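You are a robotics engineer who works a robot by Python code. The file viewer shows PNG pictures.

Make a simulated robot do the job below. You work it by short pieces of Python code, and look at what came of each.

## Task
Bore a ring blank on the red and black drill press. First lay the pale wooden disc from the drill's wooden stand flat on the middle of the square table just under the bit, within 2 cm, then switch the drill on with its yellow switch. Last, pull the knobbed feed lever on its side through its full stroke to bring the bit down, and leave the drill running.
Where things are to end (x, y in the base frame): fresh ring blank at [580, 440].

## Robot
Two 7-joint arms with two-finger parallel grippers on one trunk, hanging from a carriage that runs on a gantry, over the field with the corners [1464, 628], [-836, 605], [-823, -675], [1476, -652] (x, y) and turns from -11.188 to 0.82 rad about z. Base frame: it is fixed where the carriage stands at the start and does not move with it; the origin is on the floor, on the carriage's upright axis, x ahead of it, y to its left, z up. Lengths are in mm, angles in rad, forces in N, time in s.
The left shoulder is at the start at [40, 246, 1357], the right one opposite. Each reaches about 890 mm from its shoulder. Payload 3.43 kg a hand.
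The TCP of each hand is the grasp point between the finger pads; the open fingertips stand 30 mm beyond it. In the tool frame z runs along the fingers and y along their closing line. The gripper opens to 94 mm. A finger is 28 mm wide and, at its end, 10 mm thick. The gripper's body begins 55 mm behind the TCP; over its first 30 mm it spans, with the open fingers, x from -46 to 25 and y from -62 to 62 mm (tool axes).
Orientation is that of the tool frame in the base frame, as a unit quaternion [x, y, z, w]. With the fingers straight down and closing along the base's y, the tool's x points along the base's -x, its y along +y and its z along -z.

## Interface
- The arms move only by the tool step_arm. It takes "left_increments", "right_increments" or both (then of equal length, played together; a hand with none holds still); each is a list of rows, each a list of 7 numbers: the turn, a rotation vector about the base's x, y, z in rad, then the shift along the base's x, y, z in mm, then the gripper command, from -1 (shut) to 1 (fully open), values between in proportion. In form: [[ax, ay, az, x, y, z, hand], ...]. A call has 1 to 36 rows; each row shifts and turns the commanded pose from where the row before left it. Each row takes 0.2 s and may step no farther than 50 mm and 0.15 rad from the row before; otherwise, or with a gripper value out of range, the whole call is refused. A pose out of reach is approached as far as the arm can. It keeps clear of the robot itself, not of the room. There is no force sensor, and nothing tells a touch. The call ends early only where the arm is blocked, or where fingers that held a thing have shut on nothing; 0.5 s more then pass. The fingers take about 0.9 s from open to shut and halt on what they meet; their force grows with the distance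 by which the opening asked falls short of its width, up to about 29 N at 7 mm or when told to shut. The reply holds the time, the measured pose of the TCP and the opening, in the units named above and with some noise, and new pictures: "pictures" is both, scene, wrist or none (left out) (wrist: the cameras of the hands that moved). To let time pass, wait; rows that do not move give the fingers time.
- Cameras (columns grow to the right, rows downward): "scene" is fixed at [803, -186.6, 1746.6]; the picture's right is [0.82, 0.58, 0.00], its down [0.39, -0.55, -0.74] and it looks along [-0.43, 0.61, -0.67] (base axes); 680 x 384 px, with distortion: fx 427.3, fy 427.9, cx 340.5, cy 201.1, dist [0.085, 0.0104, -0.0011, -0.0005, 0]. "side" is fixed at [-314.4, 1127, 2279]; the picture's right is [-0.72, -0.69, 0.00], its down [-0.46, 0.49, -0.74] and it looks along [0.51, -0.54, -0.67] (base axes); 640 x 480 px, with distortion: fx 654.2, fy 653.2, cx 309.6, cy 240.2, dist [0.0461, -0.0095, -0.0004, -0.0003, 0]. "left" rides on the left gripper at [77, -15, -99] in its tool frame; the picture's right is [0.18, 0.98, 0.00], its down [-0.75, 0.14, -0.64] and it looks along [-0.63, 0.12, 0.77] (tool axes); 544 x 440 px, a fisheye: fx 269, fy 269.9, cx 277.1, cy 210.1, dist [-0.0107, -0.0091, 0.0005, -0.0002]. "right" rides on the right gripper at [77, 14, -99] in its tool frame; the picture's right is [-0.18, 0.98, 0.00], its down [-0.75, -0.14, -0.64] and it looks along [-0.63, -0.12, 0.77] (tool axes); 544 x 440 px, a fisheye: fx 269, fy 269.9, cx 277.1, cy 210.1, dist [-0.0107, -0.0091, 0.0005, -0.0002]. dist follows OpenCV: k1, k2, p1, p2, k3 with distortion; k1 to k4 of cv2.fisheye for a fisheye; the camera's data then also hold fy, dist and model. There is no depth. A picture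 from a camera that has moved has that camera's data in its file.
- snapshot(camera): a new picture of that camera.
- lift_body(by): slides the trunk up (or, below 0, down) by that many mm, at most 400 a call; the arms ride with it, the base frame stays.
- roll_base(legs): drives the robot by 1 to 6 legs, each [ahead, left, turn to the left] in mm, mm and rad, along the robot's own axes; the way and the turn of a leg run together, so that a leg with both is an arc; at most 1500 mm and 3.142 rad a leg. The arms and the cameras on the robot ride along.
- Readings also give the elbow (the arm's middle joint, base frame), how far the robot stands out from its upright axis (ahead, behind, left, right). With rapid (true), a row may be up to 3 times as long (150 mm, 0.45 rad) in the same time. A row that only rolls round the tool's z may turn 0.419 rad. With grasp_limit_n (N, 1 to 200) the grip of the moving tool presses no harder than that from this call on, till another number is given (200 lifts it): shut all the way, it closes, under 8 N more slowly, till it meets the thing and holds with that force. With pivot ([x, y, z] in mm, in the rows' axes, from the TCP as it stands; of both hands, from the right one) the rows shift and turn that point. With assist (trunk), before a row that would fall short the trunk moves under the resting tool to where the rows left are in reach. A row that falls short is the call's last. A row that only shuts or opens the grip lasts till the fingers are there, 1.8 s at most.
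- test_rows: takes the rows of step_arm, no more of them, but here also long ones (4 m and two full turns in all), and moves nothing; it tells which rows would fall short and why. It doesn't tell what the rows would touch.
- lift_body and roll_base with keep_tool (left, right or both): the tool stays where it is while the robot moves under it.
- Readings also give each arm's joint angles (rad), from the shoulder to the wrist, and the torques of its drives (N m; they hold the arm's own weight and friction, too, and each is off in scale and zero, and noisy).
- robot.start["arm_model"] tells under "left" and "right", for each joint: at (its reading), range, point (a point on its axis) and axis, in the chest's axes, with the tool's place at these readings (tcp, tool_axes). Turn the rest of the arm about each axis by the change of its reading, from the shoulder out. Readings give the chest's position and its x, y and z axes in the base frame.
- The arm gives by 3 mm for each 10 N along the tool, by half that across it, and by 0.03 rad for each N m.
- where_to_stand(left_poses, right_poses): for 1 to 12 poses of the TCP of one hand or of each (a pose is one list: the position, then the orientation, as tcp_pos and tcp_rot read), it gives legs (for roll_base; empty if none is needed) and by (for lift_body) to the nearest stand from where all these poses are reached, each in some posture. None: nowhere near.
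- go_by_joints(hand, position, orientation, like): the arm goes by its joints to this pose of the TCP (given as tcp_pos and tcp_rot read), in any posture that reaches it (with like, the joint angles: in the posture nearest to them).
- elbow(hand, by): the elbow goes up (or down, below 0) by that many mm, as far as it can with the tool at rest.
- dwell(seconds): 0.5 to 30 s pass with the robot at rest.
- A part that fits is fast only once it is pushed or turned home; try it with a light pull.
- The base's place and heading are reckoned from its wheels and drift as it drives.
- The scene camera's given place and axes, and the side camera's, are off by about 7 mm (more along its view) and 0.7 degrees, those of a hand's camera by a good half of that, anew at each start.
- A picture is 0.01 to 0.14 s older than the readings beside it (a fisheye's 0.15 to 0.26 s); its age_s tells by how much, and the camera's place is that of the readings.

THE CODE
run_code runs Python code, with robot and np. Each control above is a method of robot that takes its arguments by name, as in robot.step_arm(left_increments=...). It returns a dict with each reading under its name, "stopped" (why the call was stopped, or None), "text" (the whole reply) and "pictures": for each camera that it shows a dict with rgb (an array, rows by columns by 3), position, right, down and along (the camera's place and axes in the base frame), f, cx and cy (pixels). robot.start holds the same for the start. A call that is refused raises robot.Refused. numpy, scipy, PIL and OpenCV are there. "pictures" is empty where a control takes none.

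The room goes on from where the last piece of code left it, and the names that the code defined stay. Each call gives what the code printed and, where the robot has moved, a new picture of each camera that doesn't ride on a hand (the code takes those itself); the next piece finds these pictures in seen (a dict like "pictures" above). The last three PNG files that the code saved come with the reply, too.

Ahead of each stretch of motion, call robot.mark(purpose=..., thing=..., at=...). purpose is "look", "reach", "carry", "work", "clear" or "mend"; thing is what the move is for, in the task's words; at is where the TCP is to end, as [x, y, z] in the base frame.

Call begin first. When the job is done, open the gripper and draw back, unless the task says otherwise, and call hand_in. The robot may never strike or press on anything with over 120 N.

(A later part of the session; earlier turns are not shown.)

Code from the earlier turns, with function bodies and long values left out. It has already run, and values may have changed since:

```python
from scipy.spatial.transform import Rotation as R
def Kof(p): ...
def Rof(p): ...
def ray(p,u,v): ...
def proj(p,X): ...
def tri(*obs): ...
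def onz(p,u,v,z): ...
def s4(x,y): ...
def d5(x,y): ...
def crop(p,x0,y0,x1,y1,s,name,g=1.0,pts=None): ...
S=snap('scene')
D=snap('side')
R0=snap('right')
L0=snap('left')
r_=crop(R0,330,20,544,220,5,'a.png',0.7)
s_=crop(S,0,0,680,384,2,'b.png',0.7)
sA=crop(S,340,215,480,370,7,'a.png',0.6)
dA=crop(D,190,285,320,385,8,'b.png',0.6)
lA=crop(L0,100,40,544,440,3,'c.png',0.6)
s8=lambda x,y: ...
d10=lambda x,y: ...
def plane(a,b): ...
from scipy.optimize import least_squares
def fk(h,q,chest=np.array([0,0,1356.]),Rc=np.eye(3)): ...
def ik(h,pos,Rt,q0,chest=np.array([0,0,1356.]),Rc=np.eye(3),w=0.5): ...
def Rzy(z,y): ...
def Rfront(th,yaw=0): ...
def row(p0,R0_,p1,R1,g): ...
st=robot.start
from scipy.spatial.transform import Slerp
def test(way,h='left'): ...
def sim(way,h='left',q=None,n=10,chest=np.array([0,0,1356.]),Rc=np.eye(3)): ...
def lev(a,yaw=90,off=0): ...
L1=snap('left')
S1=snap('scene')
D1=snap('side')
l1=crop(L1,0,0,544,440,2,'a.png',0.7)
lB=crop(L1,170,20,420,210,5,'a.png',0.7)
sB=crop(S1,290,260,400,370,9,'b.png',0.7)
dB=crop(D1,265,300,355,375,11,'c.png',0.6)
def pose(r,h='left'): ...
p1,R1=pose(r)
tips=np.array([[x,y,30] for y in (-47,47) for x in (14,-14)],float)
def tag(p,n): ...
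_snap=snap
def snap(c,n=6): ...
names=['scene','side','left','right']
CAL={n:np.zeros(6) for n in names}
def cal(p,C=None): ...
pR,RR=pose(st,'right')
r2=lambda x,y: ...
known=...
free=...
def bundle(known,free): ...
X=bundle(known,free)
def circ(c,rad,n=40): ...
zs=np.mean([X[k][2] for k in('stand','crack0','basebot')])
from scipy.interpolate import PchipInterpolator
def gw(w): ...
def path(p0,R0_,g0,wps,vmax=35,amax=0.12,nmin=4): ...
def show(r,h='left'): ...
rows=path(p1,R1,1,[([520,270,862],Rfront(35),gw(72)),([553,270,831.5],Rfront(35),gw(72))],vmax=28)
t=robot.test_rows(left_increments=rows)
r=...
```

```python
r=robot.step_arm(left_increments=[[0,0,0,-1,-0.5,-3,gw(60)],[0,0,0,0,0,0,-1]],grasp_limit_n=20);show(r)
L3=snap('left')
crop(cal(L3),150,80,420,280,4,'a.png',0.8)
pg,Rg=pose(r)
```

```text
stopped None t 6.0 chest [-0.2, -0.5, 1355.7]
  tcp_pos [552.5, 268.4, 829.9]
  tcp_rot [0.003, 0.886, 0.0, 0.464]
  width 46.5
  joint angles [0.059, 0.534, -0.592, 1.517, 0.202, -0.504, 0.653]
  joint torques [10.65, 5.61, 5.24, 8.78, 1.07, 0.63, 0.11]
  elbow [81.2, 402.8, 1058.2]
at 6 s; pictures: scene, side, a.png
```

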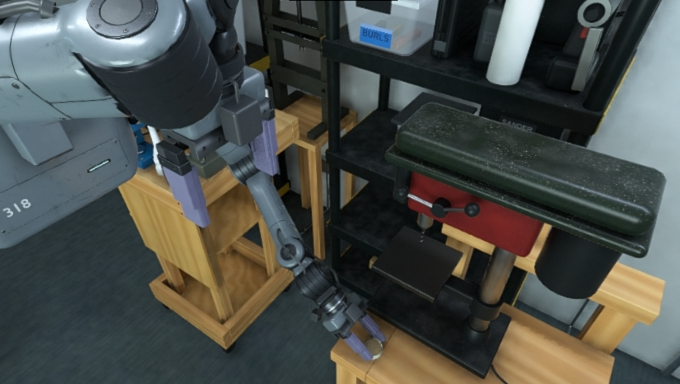

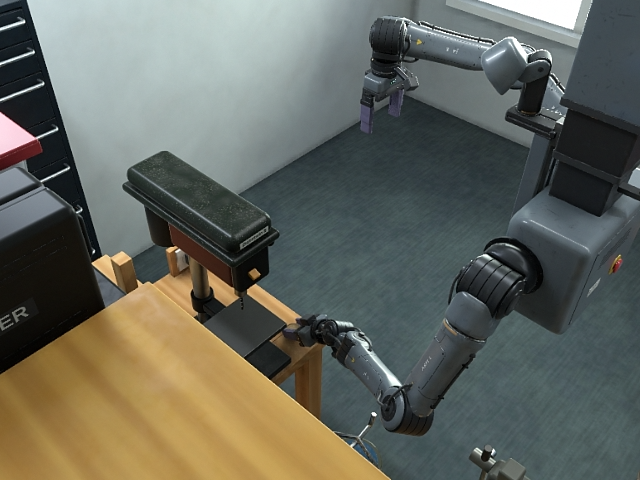

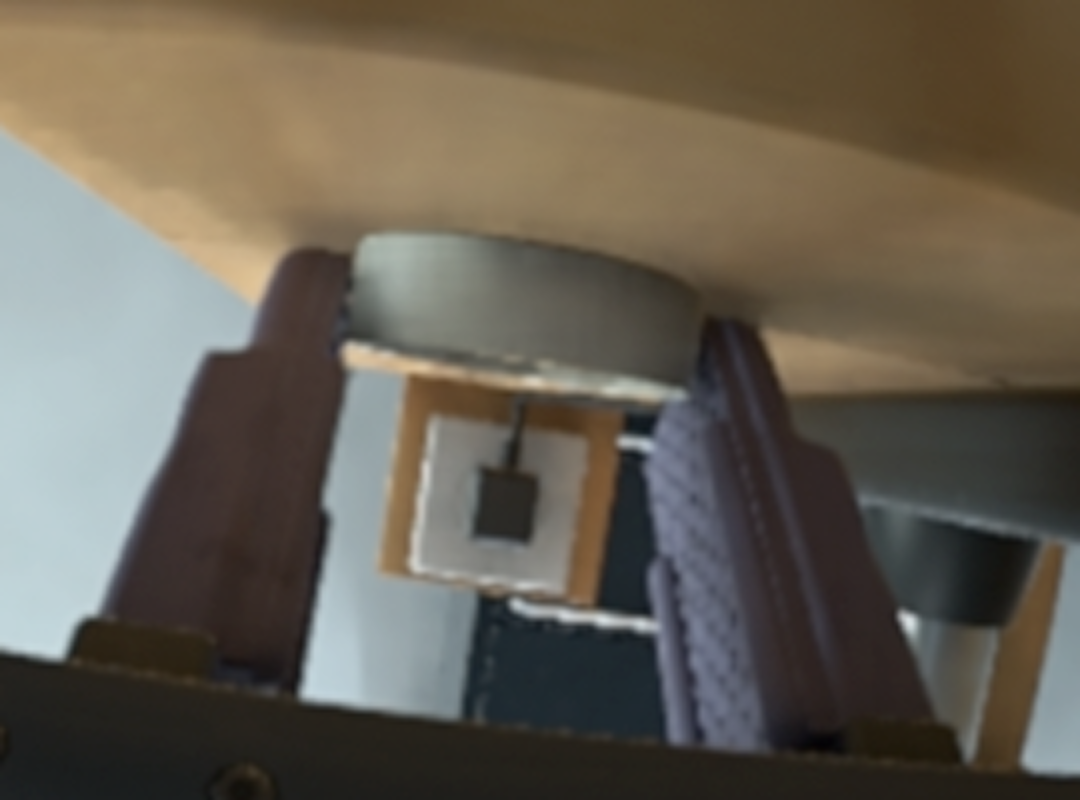

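```python
robot.mark(purpose='carry',thing='pale wooden disc',at=[562,439,1002])
F=Rfront(35)
rows=path(pg,F,-1,[([546,270,870],F,-1),([520,283,985],F,-1),([508,328,1026],F,-1),([512,412,1024],F,-1),([535,438,1017],F,-1),([562,439,1010],F,-1)],vmax=32)
print(np.cumsum(np.array(rows)[:,3:6],0)+pg);t=robot.test_rows(left_increments=rows);print(t['text'])
if 'short' not in t['text']:
    r=robot.step_arm(left_increments=rows);show(r)
    L4=snap('left');S4=snap('scene');D4=snap('side');R4=snap('right')
    tp=np.array([X[k] for k in('tf-','tf+','tb-','tb+','bit')])
    lD=crop(cal(L4),0,0,544,300,2.5,'a.png',0.7,tp)
    sD=crop(cal(S4),350,195,480,315,8,'b.png',0.7,tp)
    rD=crop(cal(R4),390,10,530,130,8,'c.png',0.7,tp)
```

```text
[[ 550.884  268.695  840.729]
 [ 546.562  269.833  866.909]
 [ 540.401  271.675  898.41 ]
 [ 533.345  274.243  930.633]
 [ 526.092  278.067  961.136]
 [ 519.313  283.82   987.561]
 [ 511.611  303.555 1014.16 ]
 [ 508.007  331.152 1025.996]
 [ 508.645  362.356 1025.655]
 [ 510.418  395.481 1024.761]
 [ 517.387  424.361 1022.222]
 [ 539.108  438.307 1015.861]
 [ 555.226  438.944 1011.687]
 [ 562.     439.    1010.   ]]
every row is in reach
stopped None t 9.3 chest [-0.3, -0.5, 1356.1]
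  tcp_pos [562.4, 438.0, 1010.2]
  tcp_rot [0.004, 0.886, 0.001, 0.463]
  width 46.5
  joint angles [-0.051, 0.955, -0.094, 1.815, -0.421, -0.536, 1.127]
  joint torques [10.08, 13.91, 8.91, 6.85, 1.74, 0.36, 0.06]
  elbow [60.2, 519.8, 1153.9]
at 9 s; pictures: scene, side, a.png, b.png, c.png
```

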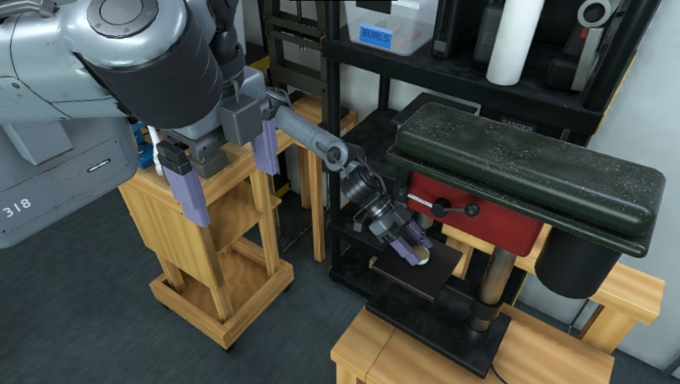

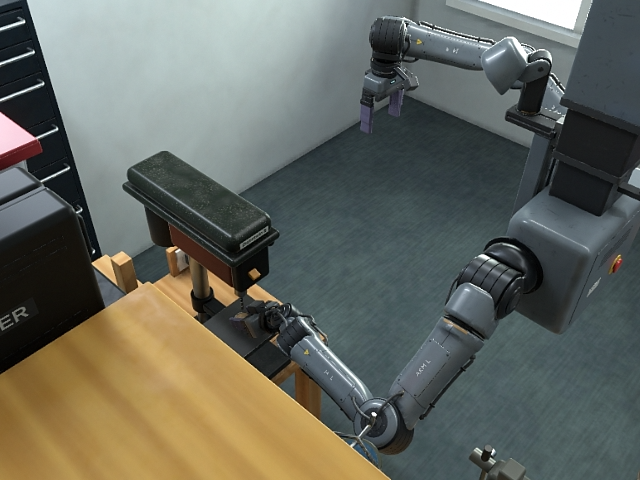

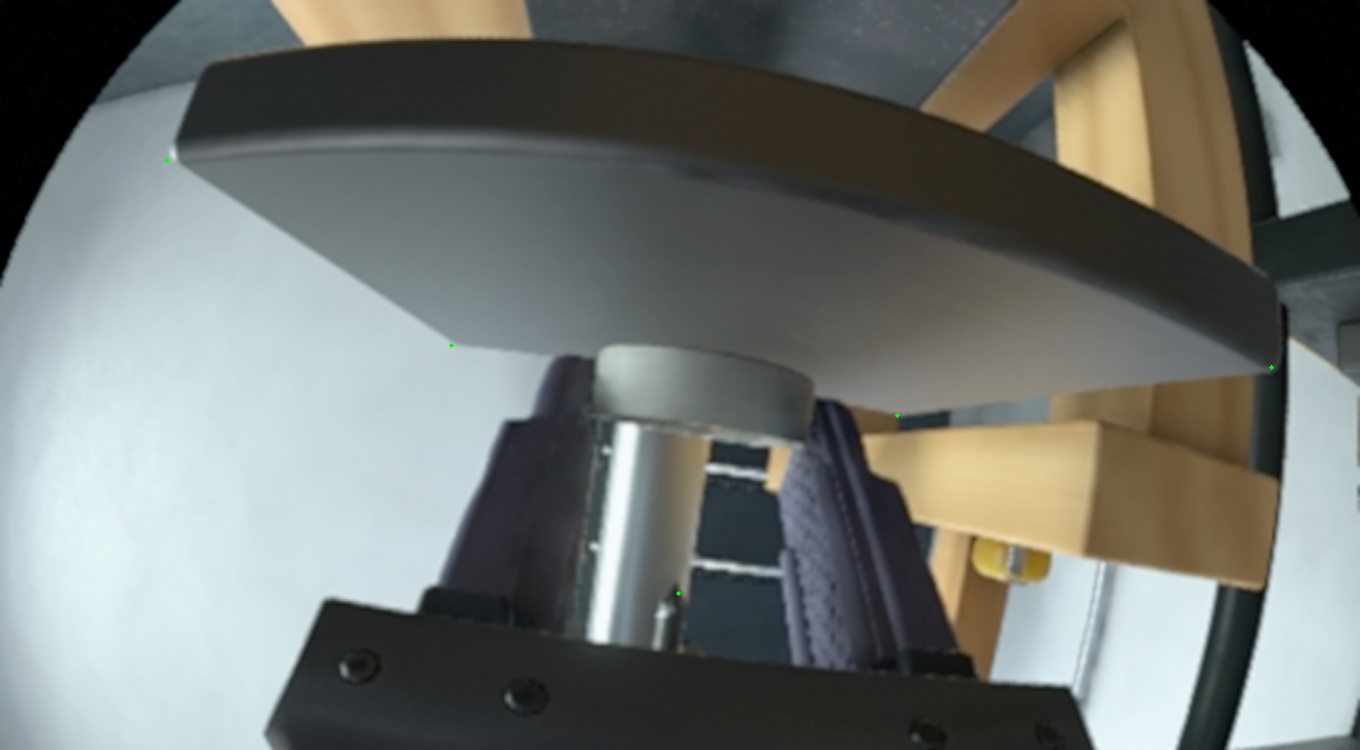

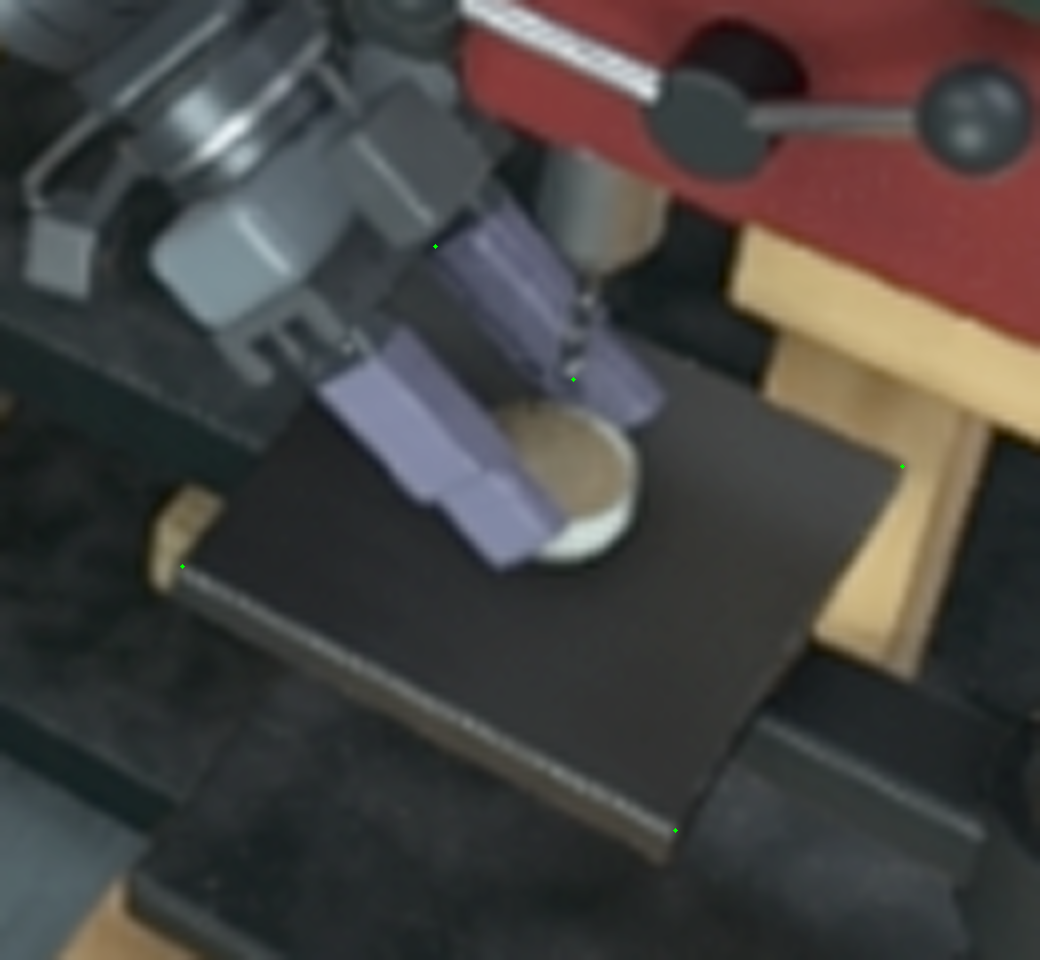

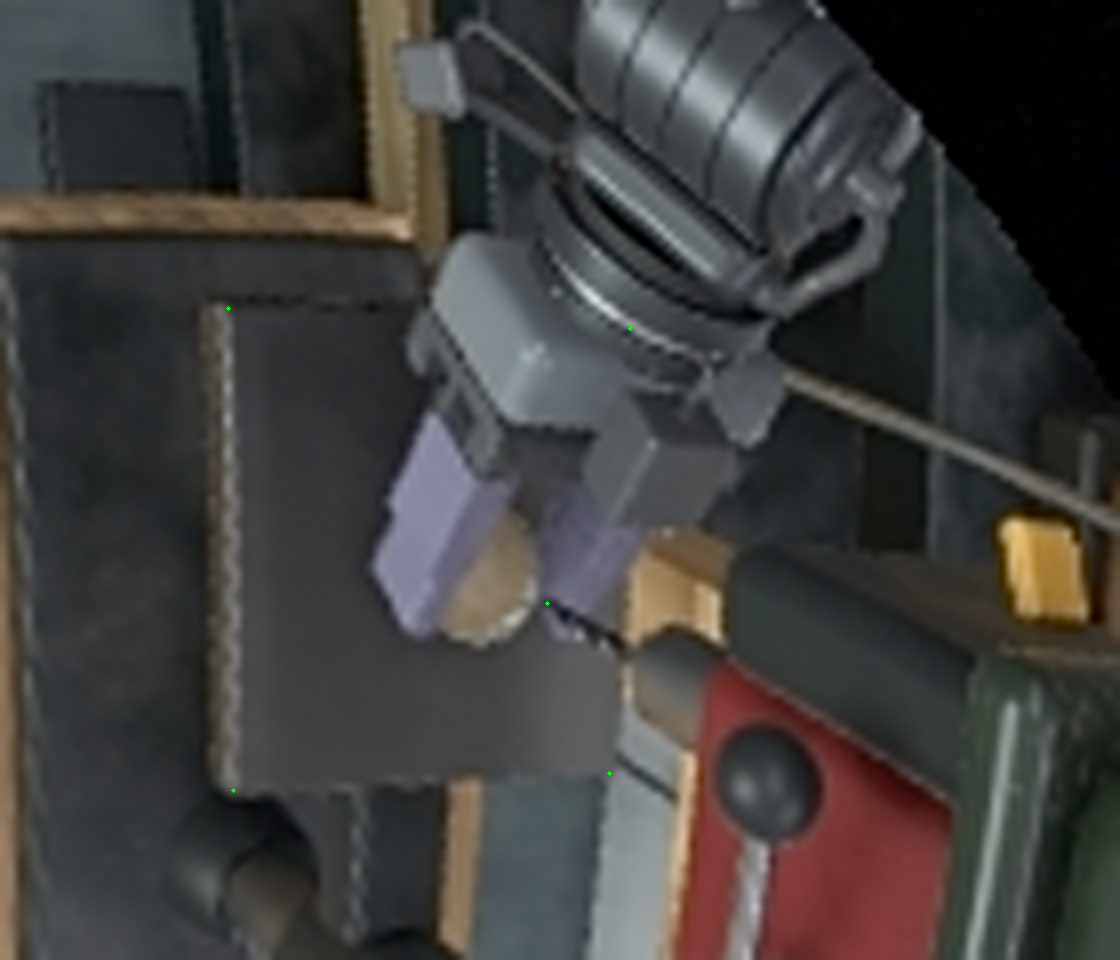

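```python
print('disc',tri(sD(560,464),rD(478,572),lD(700,432)))
r=robot.step_arm(left_increments=[[0,0,0,0,0.6,-4.5,-1],[0,0,0,0,0.3,-3,-1],[0,0,0,0,0,-1.2,-1]]);show(r)
L5=snap('left',3)
robot.mark(purpose='clear',thing='pale wooden disc',at=[455,443,1060])
r=robot.step_arm(left_increments=[[0,0,0,0,0,0,gw(66)]]);show(r)
L6=snap('left',3)
crop(L5,150,80,420,280,4,'a.png',0.8);crop(L6,150,80,420,280,4,'b.png',0.8)
```

```text
disc (array([576.826, 439.176, 993.78 ]), [0.3, 1.2, 1.0])
stopped None t 10.1 chest [-0.1, -0.4, 1356.1]
  tcp_pos [562.2, 439.6, 1003.2]
  tcp_rot [0.002, 0.886, 0.001, 0.463]
  width 46.5
  joint angles [-0.052, 0.944, -0.103, 1.798, -0.4, -0.524, 1.107]
  joint torques [8.62, 13.94, 7.98, 6.12, 1.2, 0.2, 0.09]
  elbow [62.1, 518.0, 1155.9]
stopped None t 11.1 chest [-0.2, -0.3, 1356.1]
  tcp_pos [562.5, 440.9, 1002.6]
  tcp_rot [0.002, 0.886, 0.001, 0.463]
  width 66.2
  joint angles [-0.054, 0.946, -0.103, 1.796, -0.4, -0.522, 1.107]
  joint torques [10.21, 13.6, 8.19, 6.52, 1.38, 0.42, 0.1]
  elbow [59.1, 520.1, 1159.1]
at 11 s; pictures: scene, side, a.png, b.png
```

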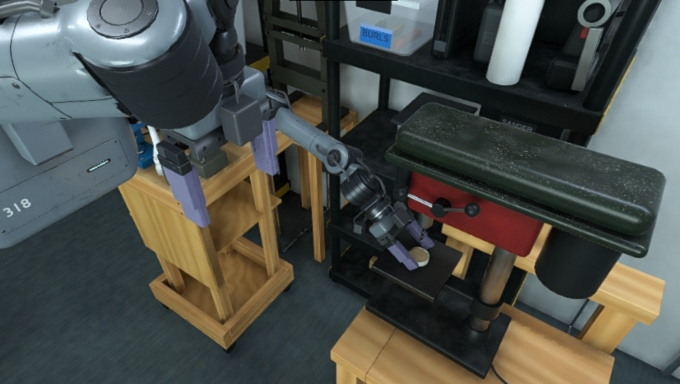

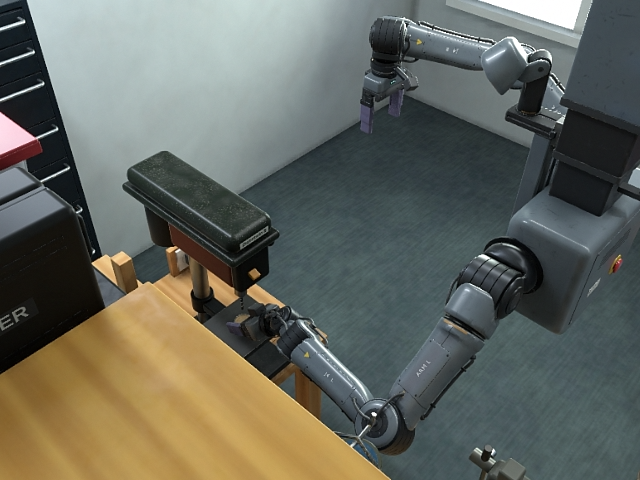

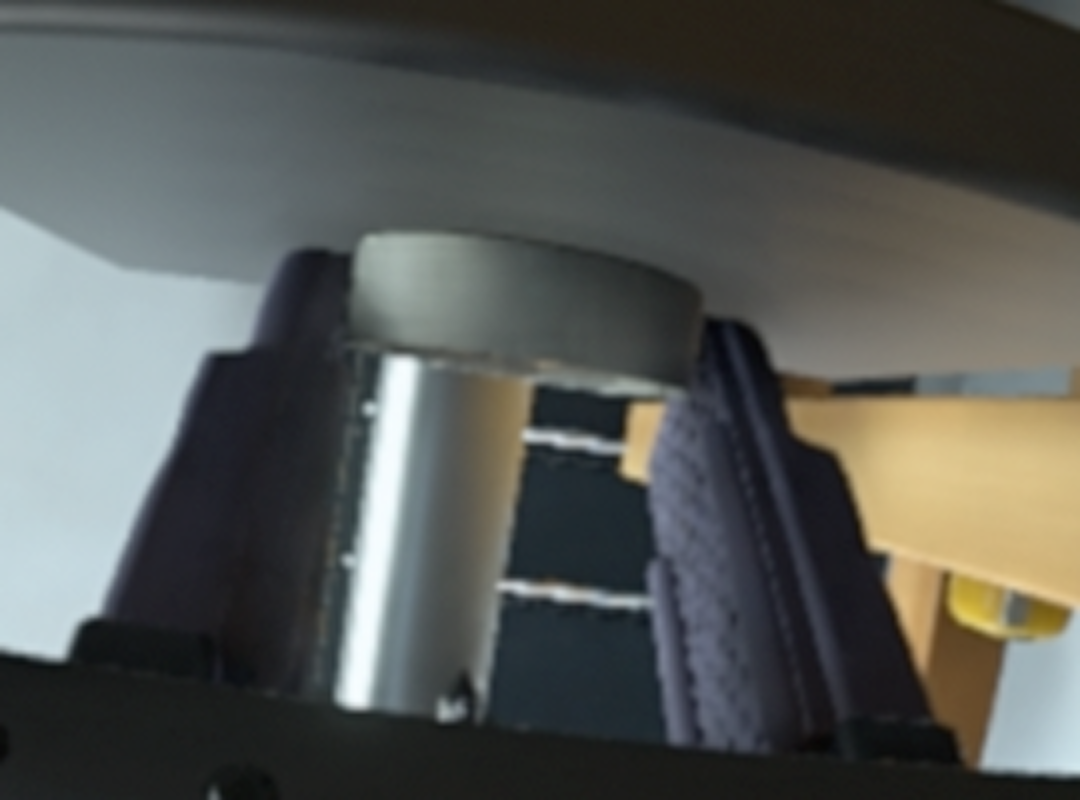

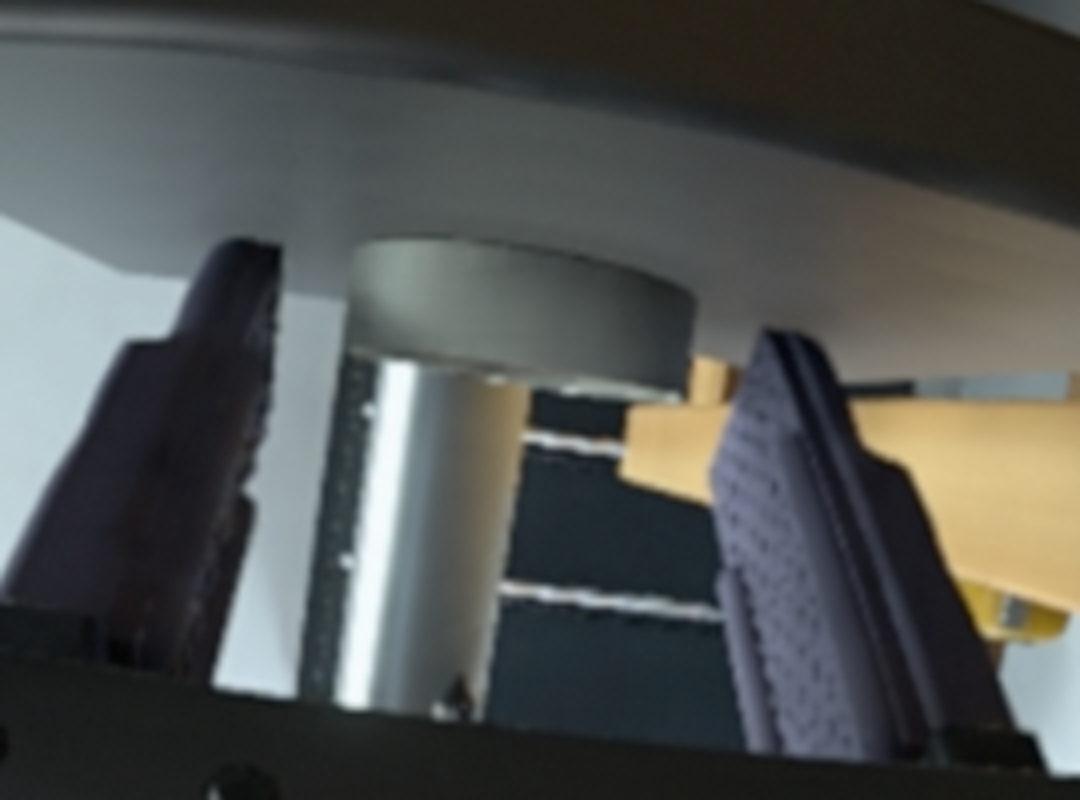

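```python
D5=snap('side',10);R5=snap('right',10)
dE=crop(cal(D5),228,245,278,298,18,'a.png',0.5)
rE=crop(cal(R5),470,60,544,125,14,'b.png',0.6)
```

```text
at 11 s; pictures: a.png, b.png
```

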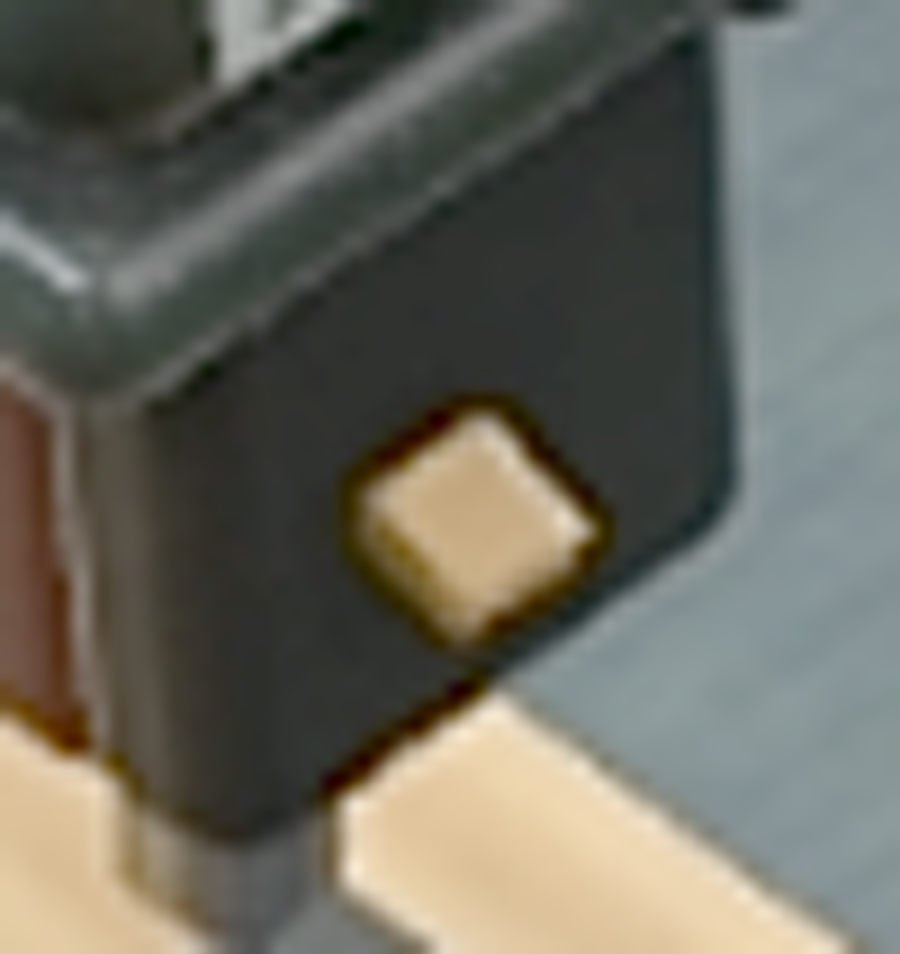

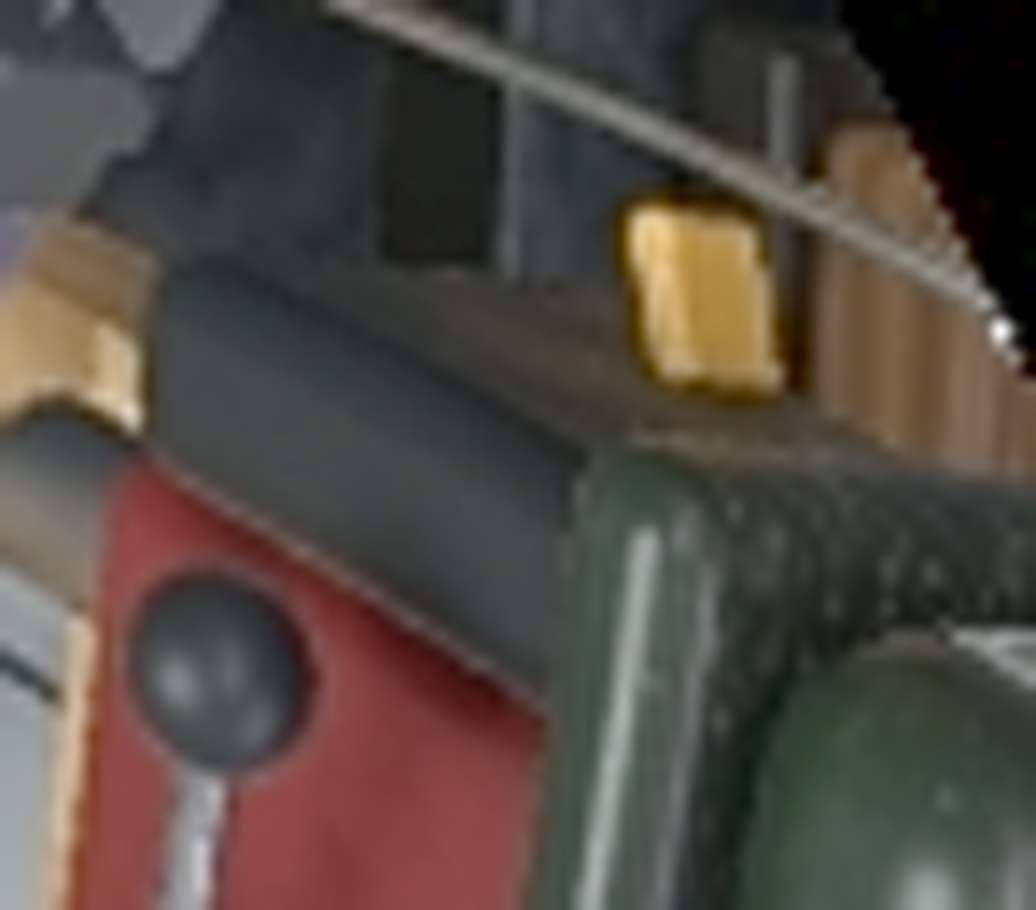

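```python
for n,a,b in [('root -y',(482,403),(700,385)),('root +y',(358,495),(783,388)),('tip -y',(603,525),(668,207)),('tip +y',(470,625),(755,215))]:
    print(n,tri(dE(*a),rE(*b)))
print('head corner low -y',tri(dE(735,500),rE(205,258)))
cS=cal(S);print('w scene',tri(dE(735,500),rE(205,258),(cS,*s8(75,265)[1:])))
print('lid corner',tri((cS,*s4(262,100)[1:]),(cal(D),*d5(597,170)[1:]),rE(640,450)))
print('red corner',tri((cS,*s8(187,335)[1:]),rE(125,460)))
```

```text
root -y (array([ 512.619,  442.917, 1225.98 ]), [0.4, 0.4])
root +y (array([ 512.466,  463.955, 1224.24 ]), [0.1, 0.1])
tip -y (array([ 491.873,  441.894, 1217.832]), [0.5, 0.5])
tip +y (array([ 491.939,  464.26 , 1215.603]), [0.0, 0.0])
head corner low -y (array([ 517.211,  397.022, 1172.193]), [0.3, 0.3])
w scene (array([ 518.201,  395.787, 1169.753]), [0.4, 2.8, 2.8])
lid corner (array([ 504.572,  367.368, 1284.239]), [1.3, 1.5, 1.5])
red corner (array([ 550.144,  396.611, 1158.822]), [0.2, 0.2])
at 11 s; pictures: none, as the robot has not moved
```

```python
cD=cal(D)
def near_vert(p,u,v,xy):
    o,d=ray(p,u,v);t=(np.array(xy)-o[:2])@d[:2]/(d[:2]@d[:2]);return o+t*d
c1=onz(cS,228,350,0);c2=onz(cS,289,290,0);print(c1,c2)
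print('cart top',near_vert(cS,208,202,c1[:2]),near_vert(cS,298,122,c2[:2]))
zt=near_vert(cS,298,122,c2[:2])[2]
b=onz(cS,212,168,zt);print('press base',b,'top',near_vert(cD,490,450,b[:2]))
for z in (1000,1100,1200,1300,1400,1500): print(z,onz(cD,488,448,z),onz(cD,373,415,z))
pc=np.array([562.5,440.3,1002.5])
wps=[([530,441,1012],F,gw(66)),([470,445,1050],Rfront(30),gw(55)),([452,451,1140],Rfront(17),-1),([471,453,1188],Rfront(10),-1)]
rows=path(pc,F,gw(66),wps,vmax=32)
print(np.c_[np.cumsum(np.array(rows)[:,3:6],0)+pc,np.array(rows)[:,6]]);t=robot.test_rows(left_increments=rows+[[0,0,0,0,0,28,-1]]);print(t)
sim([(pc,F)]+[w[:2] for w in wps],q=np.array(r['left_joint angles']))
crop(S1,100,60,320,260,4,'a.png',0.6)
```

```text
[-139.35   297.166    0.   ] [-124.997  683.672    0.   ]
cart top [-94.917 368.052 845.062] [-45.666 754.416 951.283]
press base [-93.105 411.086 951.283] top [-109.047  406.523 1133.711]
1000 [ -79.321  321.185 1000.   ] [ 149.212  430.936 1000.   ]
1100 [ -97.799  384.29  1100.   ] [ 112.884  485.47  1100.   ]
1200 [-116.278  447.396 1200.   ] [  76.557  540.004 1200.   ]
1300 [-134.756  510.502 1300.   ] [  40.23   594.537 1300.   ]
1400 [-153.234  573.607 1400.   ] [   3.903  649.071 1400.   ]
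1500 [-171.712  636.713 1500.   ] [ -32.425  703.605 1500.   ]
[[ 551.47   440.453 1005.036    0.404]
 [ 525.933  441.139 1013.612    0.39 ]
 [ 494.193  442.763 1028.464    0.285]
 [ 471.097  444.817 1047.971    0.18 ]
 [ 461.354  446.926 1074.412   -0.197]
 [ 454.529  449.171 1107.758   -0.603]
 [ 452.004  451.031 1140.626   -1.   ]
 [ 458.853  452.213 1166.531   -1.   ]
 [ 467.409  452.806 1182.179   -1.   ]
 [ 471.     453.    1188.      -1.   ]]
{'stopped': None, 'text': 'every row is in reach', 'every row is in reach': '', 'pictures': {}}
[ 530  441 1012] [-0.214  1.004  0.001  1.912 -0.388 -0.528  1.169] 0.0 [  31.951  531.926 1171.523]
[ 470  445 1050] [-0.616  0.979  0.34   2.13  -0.298 -0.487  1.138] 0.0 [ -40.146  533.196 1191.851]
[ 452  451 1140] [-0.756  0.854  0.597  2.286 -0.25  -0.4    1.078] 0.0 [ -84.701  513.217 1186.039]
[ 471  453 1188] [-0.686  0.873  0.607  2.287 -0.206 -0.383  1.081] 0.0 [ -69.342  517.2   1181.821]
at 11 s; pictures: scene, side, a.png
```

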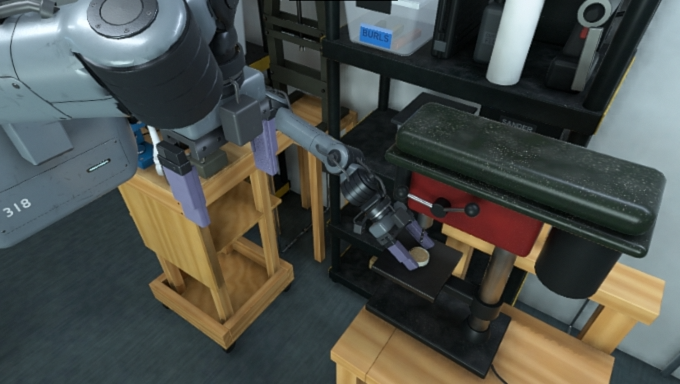

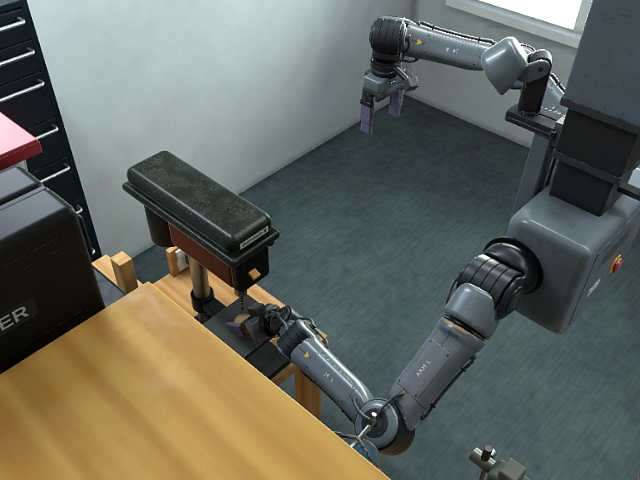

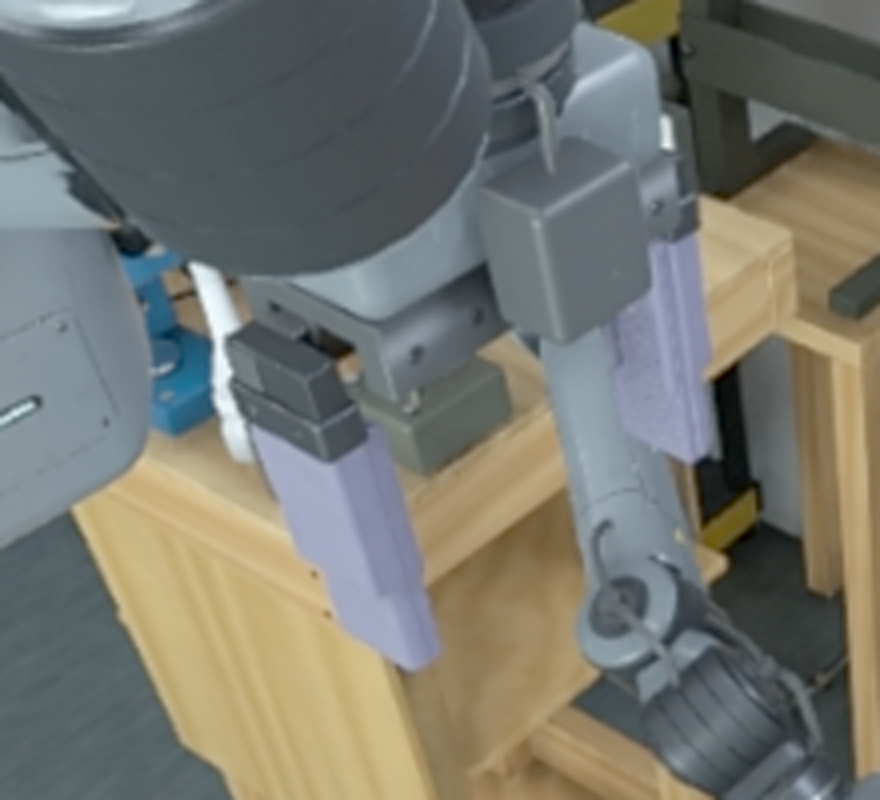

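```python
def onx(p,u,v,x):
    o,d=ray(p,u,v); return o+d*(x-o[0])/d[0]
def ony(p,u,v,y):
    o,d=ray(p,u,v); return o+d*(y-o[1])/d[1]
print('frame top corner', near_vert(cS,226,335,c1[:2]), 'leg bottoms',onz(cS,226,322,130),onz(cS,275,273,130))
for x in(-120,-150,-180): print(x,onx(cS,298,119,x),onx(cS,206,186,x),onx(cS,207,178,x-20),onx(cS,227,164,x-20))
S6=snap('scene');D6=snap('side')
pts=np.array([onz(cD,u,v,z) for u,v in((488,448),(373,415)) for z in range(900,1800,100)])
print(np.c_[pts,proj(cS,pts)])
crop(cal(S6),120,0,380,230,4,'a.png',0.55,pts)
crop(cal(D1),300,380,560,480,5,'b.png',0.6)
```

```text
frame top corner [-134.178  306.837  113.763] leg bottoms [-169.426  343.646  130.   ] [-172.484  654.071  130.   ]
-120 [-120.     839.089  892.943] [-120.     392.458  880.354] [-140.     416.252  886.573] [-140.     500.89   888.297]
-150 [-150.     872.773  864.89 ] [-150.     411.546  851.889] [-170.     435.694  858.914] [-170.     523.039  860.694]
-180 [-180.     906.458  836.838] [-180.     430.634  823.425] [-200.     455.136  831.256] [-200.     545.188  833.091]
[[ -60.843  258.079  900.     181.936  214.286]
 [ -79.321  321.185 1000.     186.79   172.424]
 [ -97.799  384.29  1100.     191.566  128.839]
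 [-116.278  447.396 1200.     196.267   83.176]
 [-134.756  510.502 1300.     200.898   34.999]
 [-153.234  573.607 1400.     205.463  -16.23 ]
 [-171.712  636.713 1500.     209.966  -71.191]
 [-190.191  699.818 1600.     214.41  -130.75 ]
 [-208.669  762.924 1700.     218.805 -196.03 ]
 [ 185.539  376.402  900.     277.094  225.93 ]
 [ 149.212  430.936 1000.     276.706  182.708]
 [ 112.884  485.47  1100.     276.182  137.833]
 [  76.557  540.004 1200.     275.505   90.942]
 [  40.23   594.537 1300.     274.65    41.594]
 [   3.903  649.071 1400.     273.59   -10.758]
 [ -32.425  703.605 1500.     272.287  -66.796]
 [ -68.752  758.139 1600.     270.694 -127.392]
 [-105.079  812.672 1700.     268.751 -193.665]]
at 11 s; pictures: a.png, b.png
```

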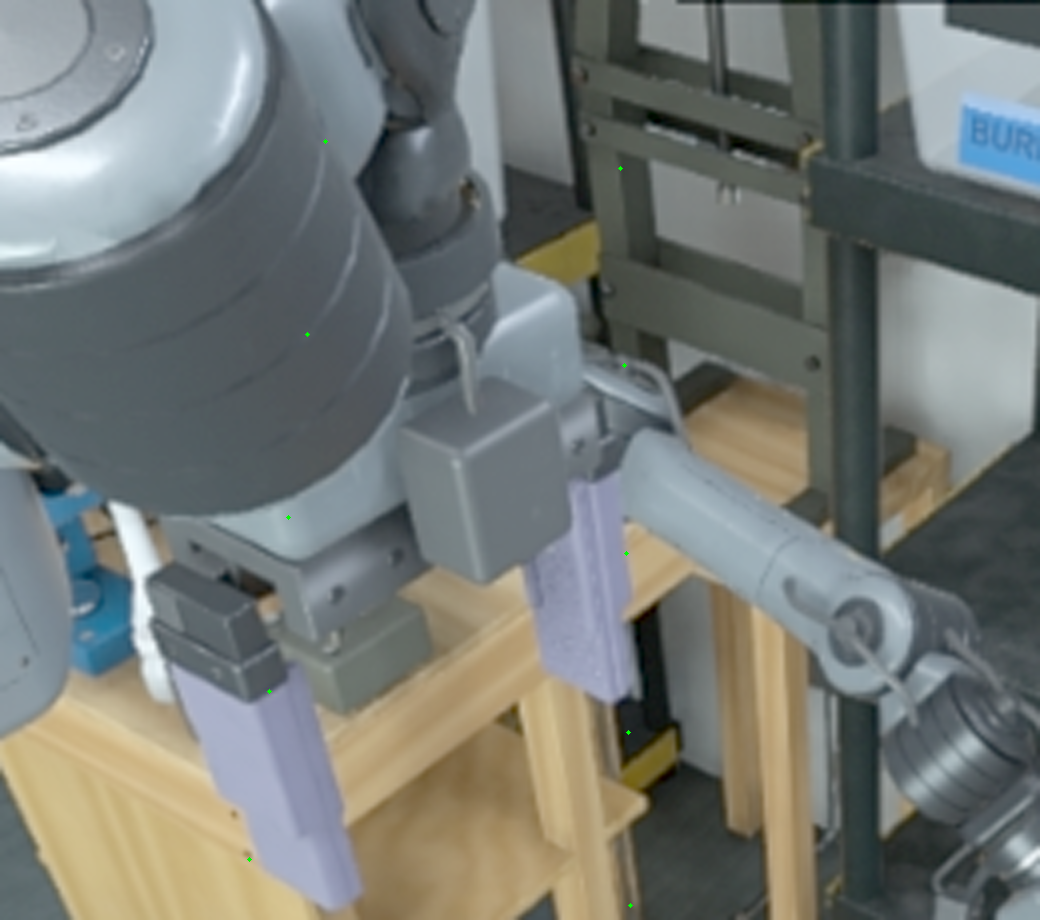

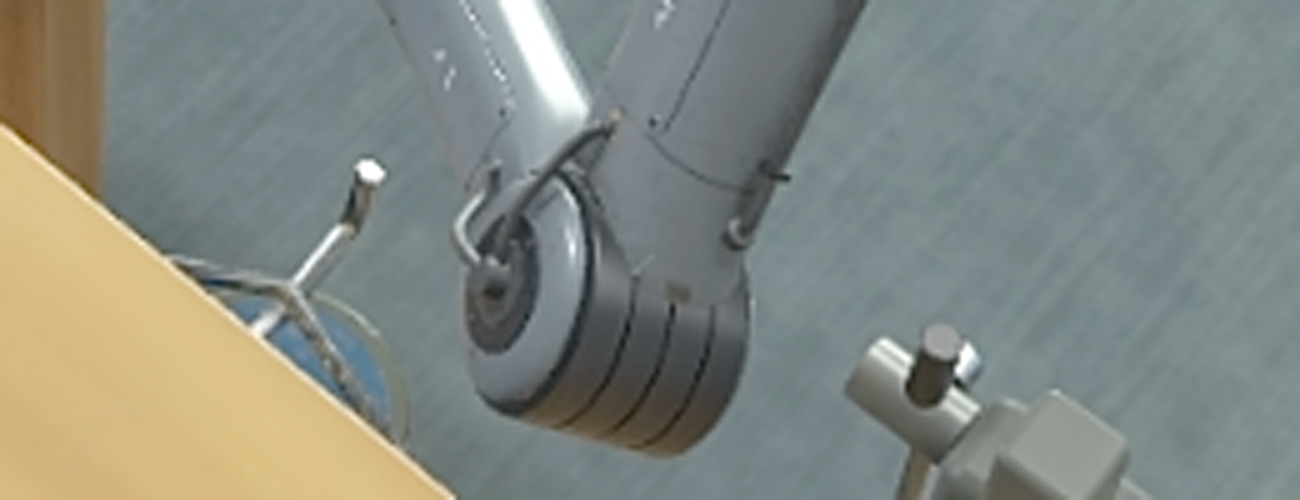

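```python
r=robot.elbow(hand='left',by=180);show(r)
pc,Rc_=pose(r)
sim([(pc,F)]+[w[:2] for w in wps]+[([471,453,1216],Rfront(10)),([420,440,1205],Rfront(10))],q=np.array(r['left_joint angles']))
rows=path(pc,F,gw(66),wps,vmax=32)
print(robot.test_rows(left_increments=rows+[[0,0,0,0,0,28,-1]])['text'])
```

```text
stopped None t 14.2 chest [-0.0, -0.4, 1356.0]
  tcp_pos [562.4, 440.4, 1002.5]
  tcp_rot [0.002, 0.885, 0.0, 0.466]
  width 66.3
  joint angles [1.527, 1.311, -2.222, 1.81, 0.08, -0.456, 1.688]
  joint torques [11.78, 0.06, 8.74, 1.16, 1.43, -0.15, 0.11]
  elbow [148.3, 567.1, 1333.9]
[ 530  441 1012] [ 1.551  1.417 -2.227  1.921  0.067 -0.477  1.634] 0.0 [ 116.015  577.165 1335.38 ]
[ 470  445 1050] [ 1.551  1.662 -2.232  2.133  0.175 -0.475  1.434] 0.0 [  33.381  585.807 1336.901]
[ 452  451 1140] [ 1.581  1.871 -2.168  2.285  0.289 -0.402  1.282] 0.0 [ -35.196  577.485 1337.643]
[ 471  453 1188] [ 1.625  1.868 -2.126  2.286  0.329 -0.391  1.279] 0.0 [ -32.773  577.902 1335.521]
[ 471  453 1216] [ 1.65   1.911 -2.028  2.32   0.195 -0.408  1.342] 0.0 [ -45.003  574.973 1335.412]
[ 420  440 1205] [ 1.601  2.053 -2.095  2.446  0.281 -0.372  1.224] 0.0 [ -92.392  558.971 1336.307]
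every row is in reach
at 14 s; pictures: scene, side
```

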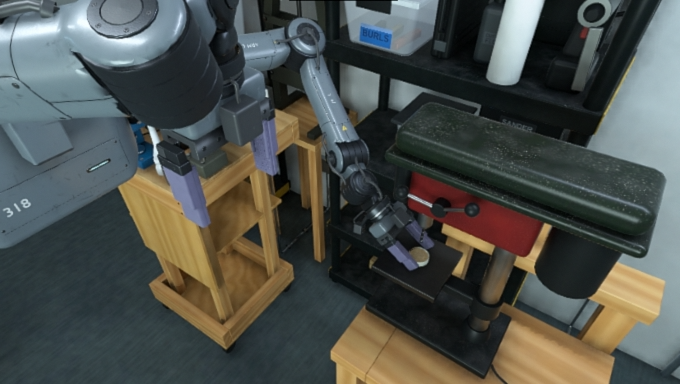

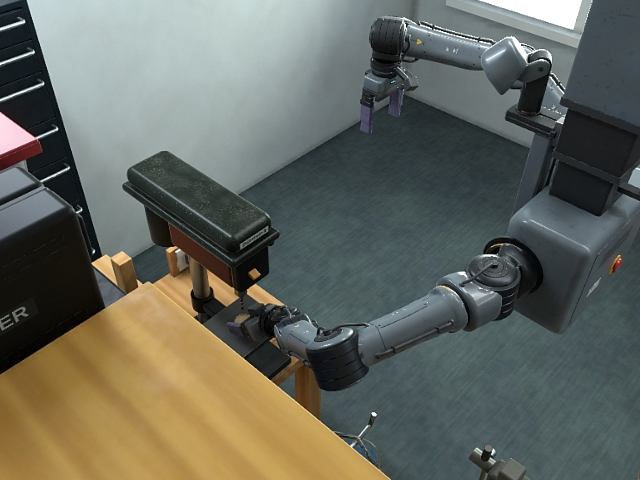

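```python
robot.mark(purpose='reach',thing='yellow switch',at=[471,453,1190])
wps=[([530,441,1012],F,gw(66)),([478,445,1050],Rfront(30),gw(55)),([467,451,1140],Rfront(17),-1),([471,453,1190],Rfront(12),-1)]
rows=path(pc,Rc_,gw(66),wps,vmax=32)
t=robot.test_rows(left_increments=rows+[[0,0,0,0,0,28,-1]]);print(t['text'])
if 'short' not in t['text']:
    r=robot.step_arm(left_increments=rows);show(r)
    L7=snap('left');D7=snap('side');R7=snap('right')
    sw=np.array([[512.5,443,1225],[512.5,464,1225],[492,442,1217],[492,464,1217]])
    lF=crop(cal(L7),100,40,460,320,3,'a.png',0.6,sw)
    dF=crop(cal(D7),228,240,308,310,12,'b.png',0.6)
    rF=crop(cal(R7),460,30,544,125,10,'c.png',0.6)
```

```text
every row is in reach
stopped None t 16.7 chest [-0.2, -0.5, 1355.6]
  tcp_pos [472.1, 452.6, 1189.9]
  tcp_rot [-0.002, 0.78, 0.002, 0.626]
  width 6.0
  joint angles [1.489, 1.859, -1.97, 2.297, 0.271, -0.422, 1.346]
  joint torques [4.57, 1.5, 8.99, 2.84, 2.02, 0.06, 0.14]
  elbow [-30.0, 580.8, 1351.6]
at 17 s; pictures: scene, side, a.png, b.png, c.png
```

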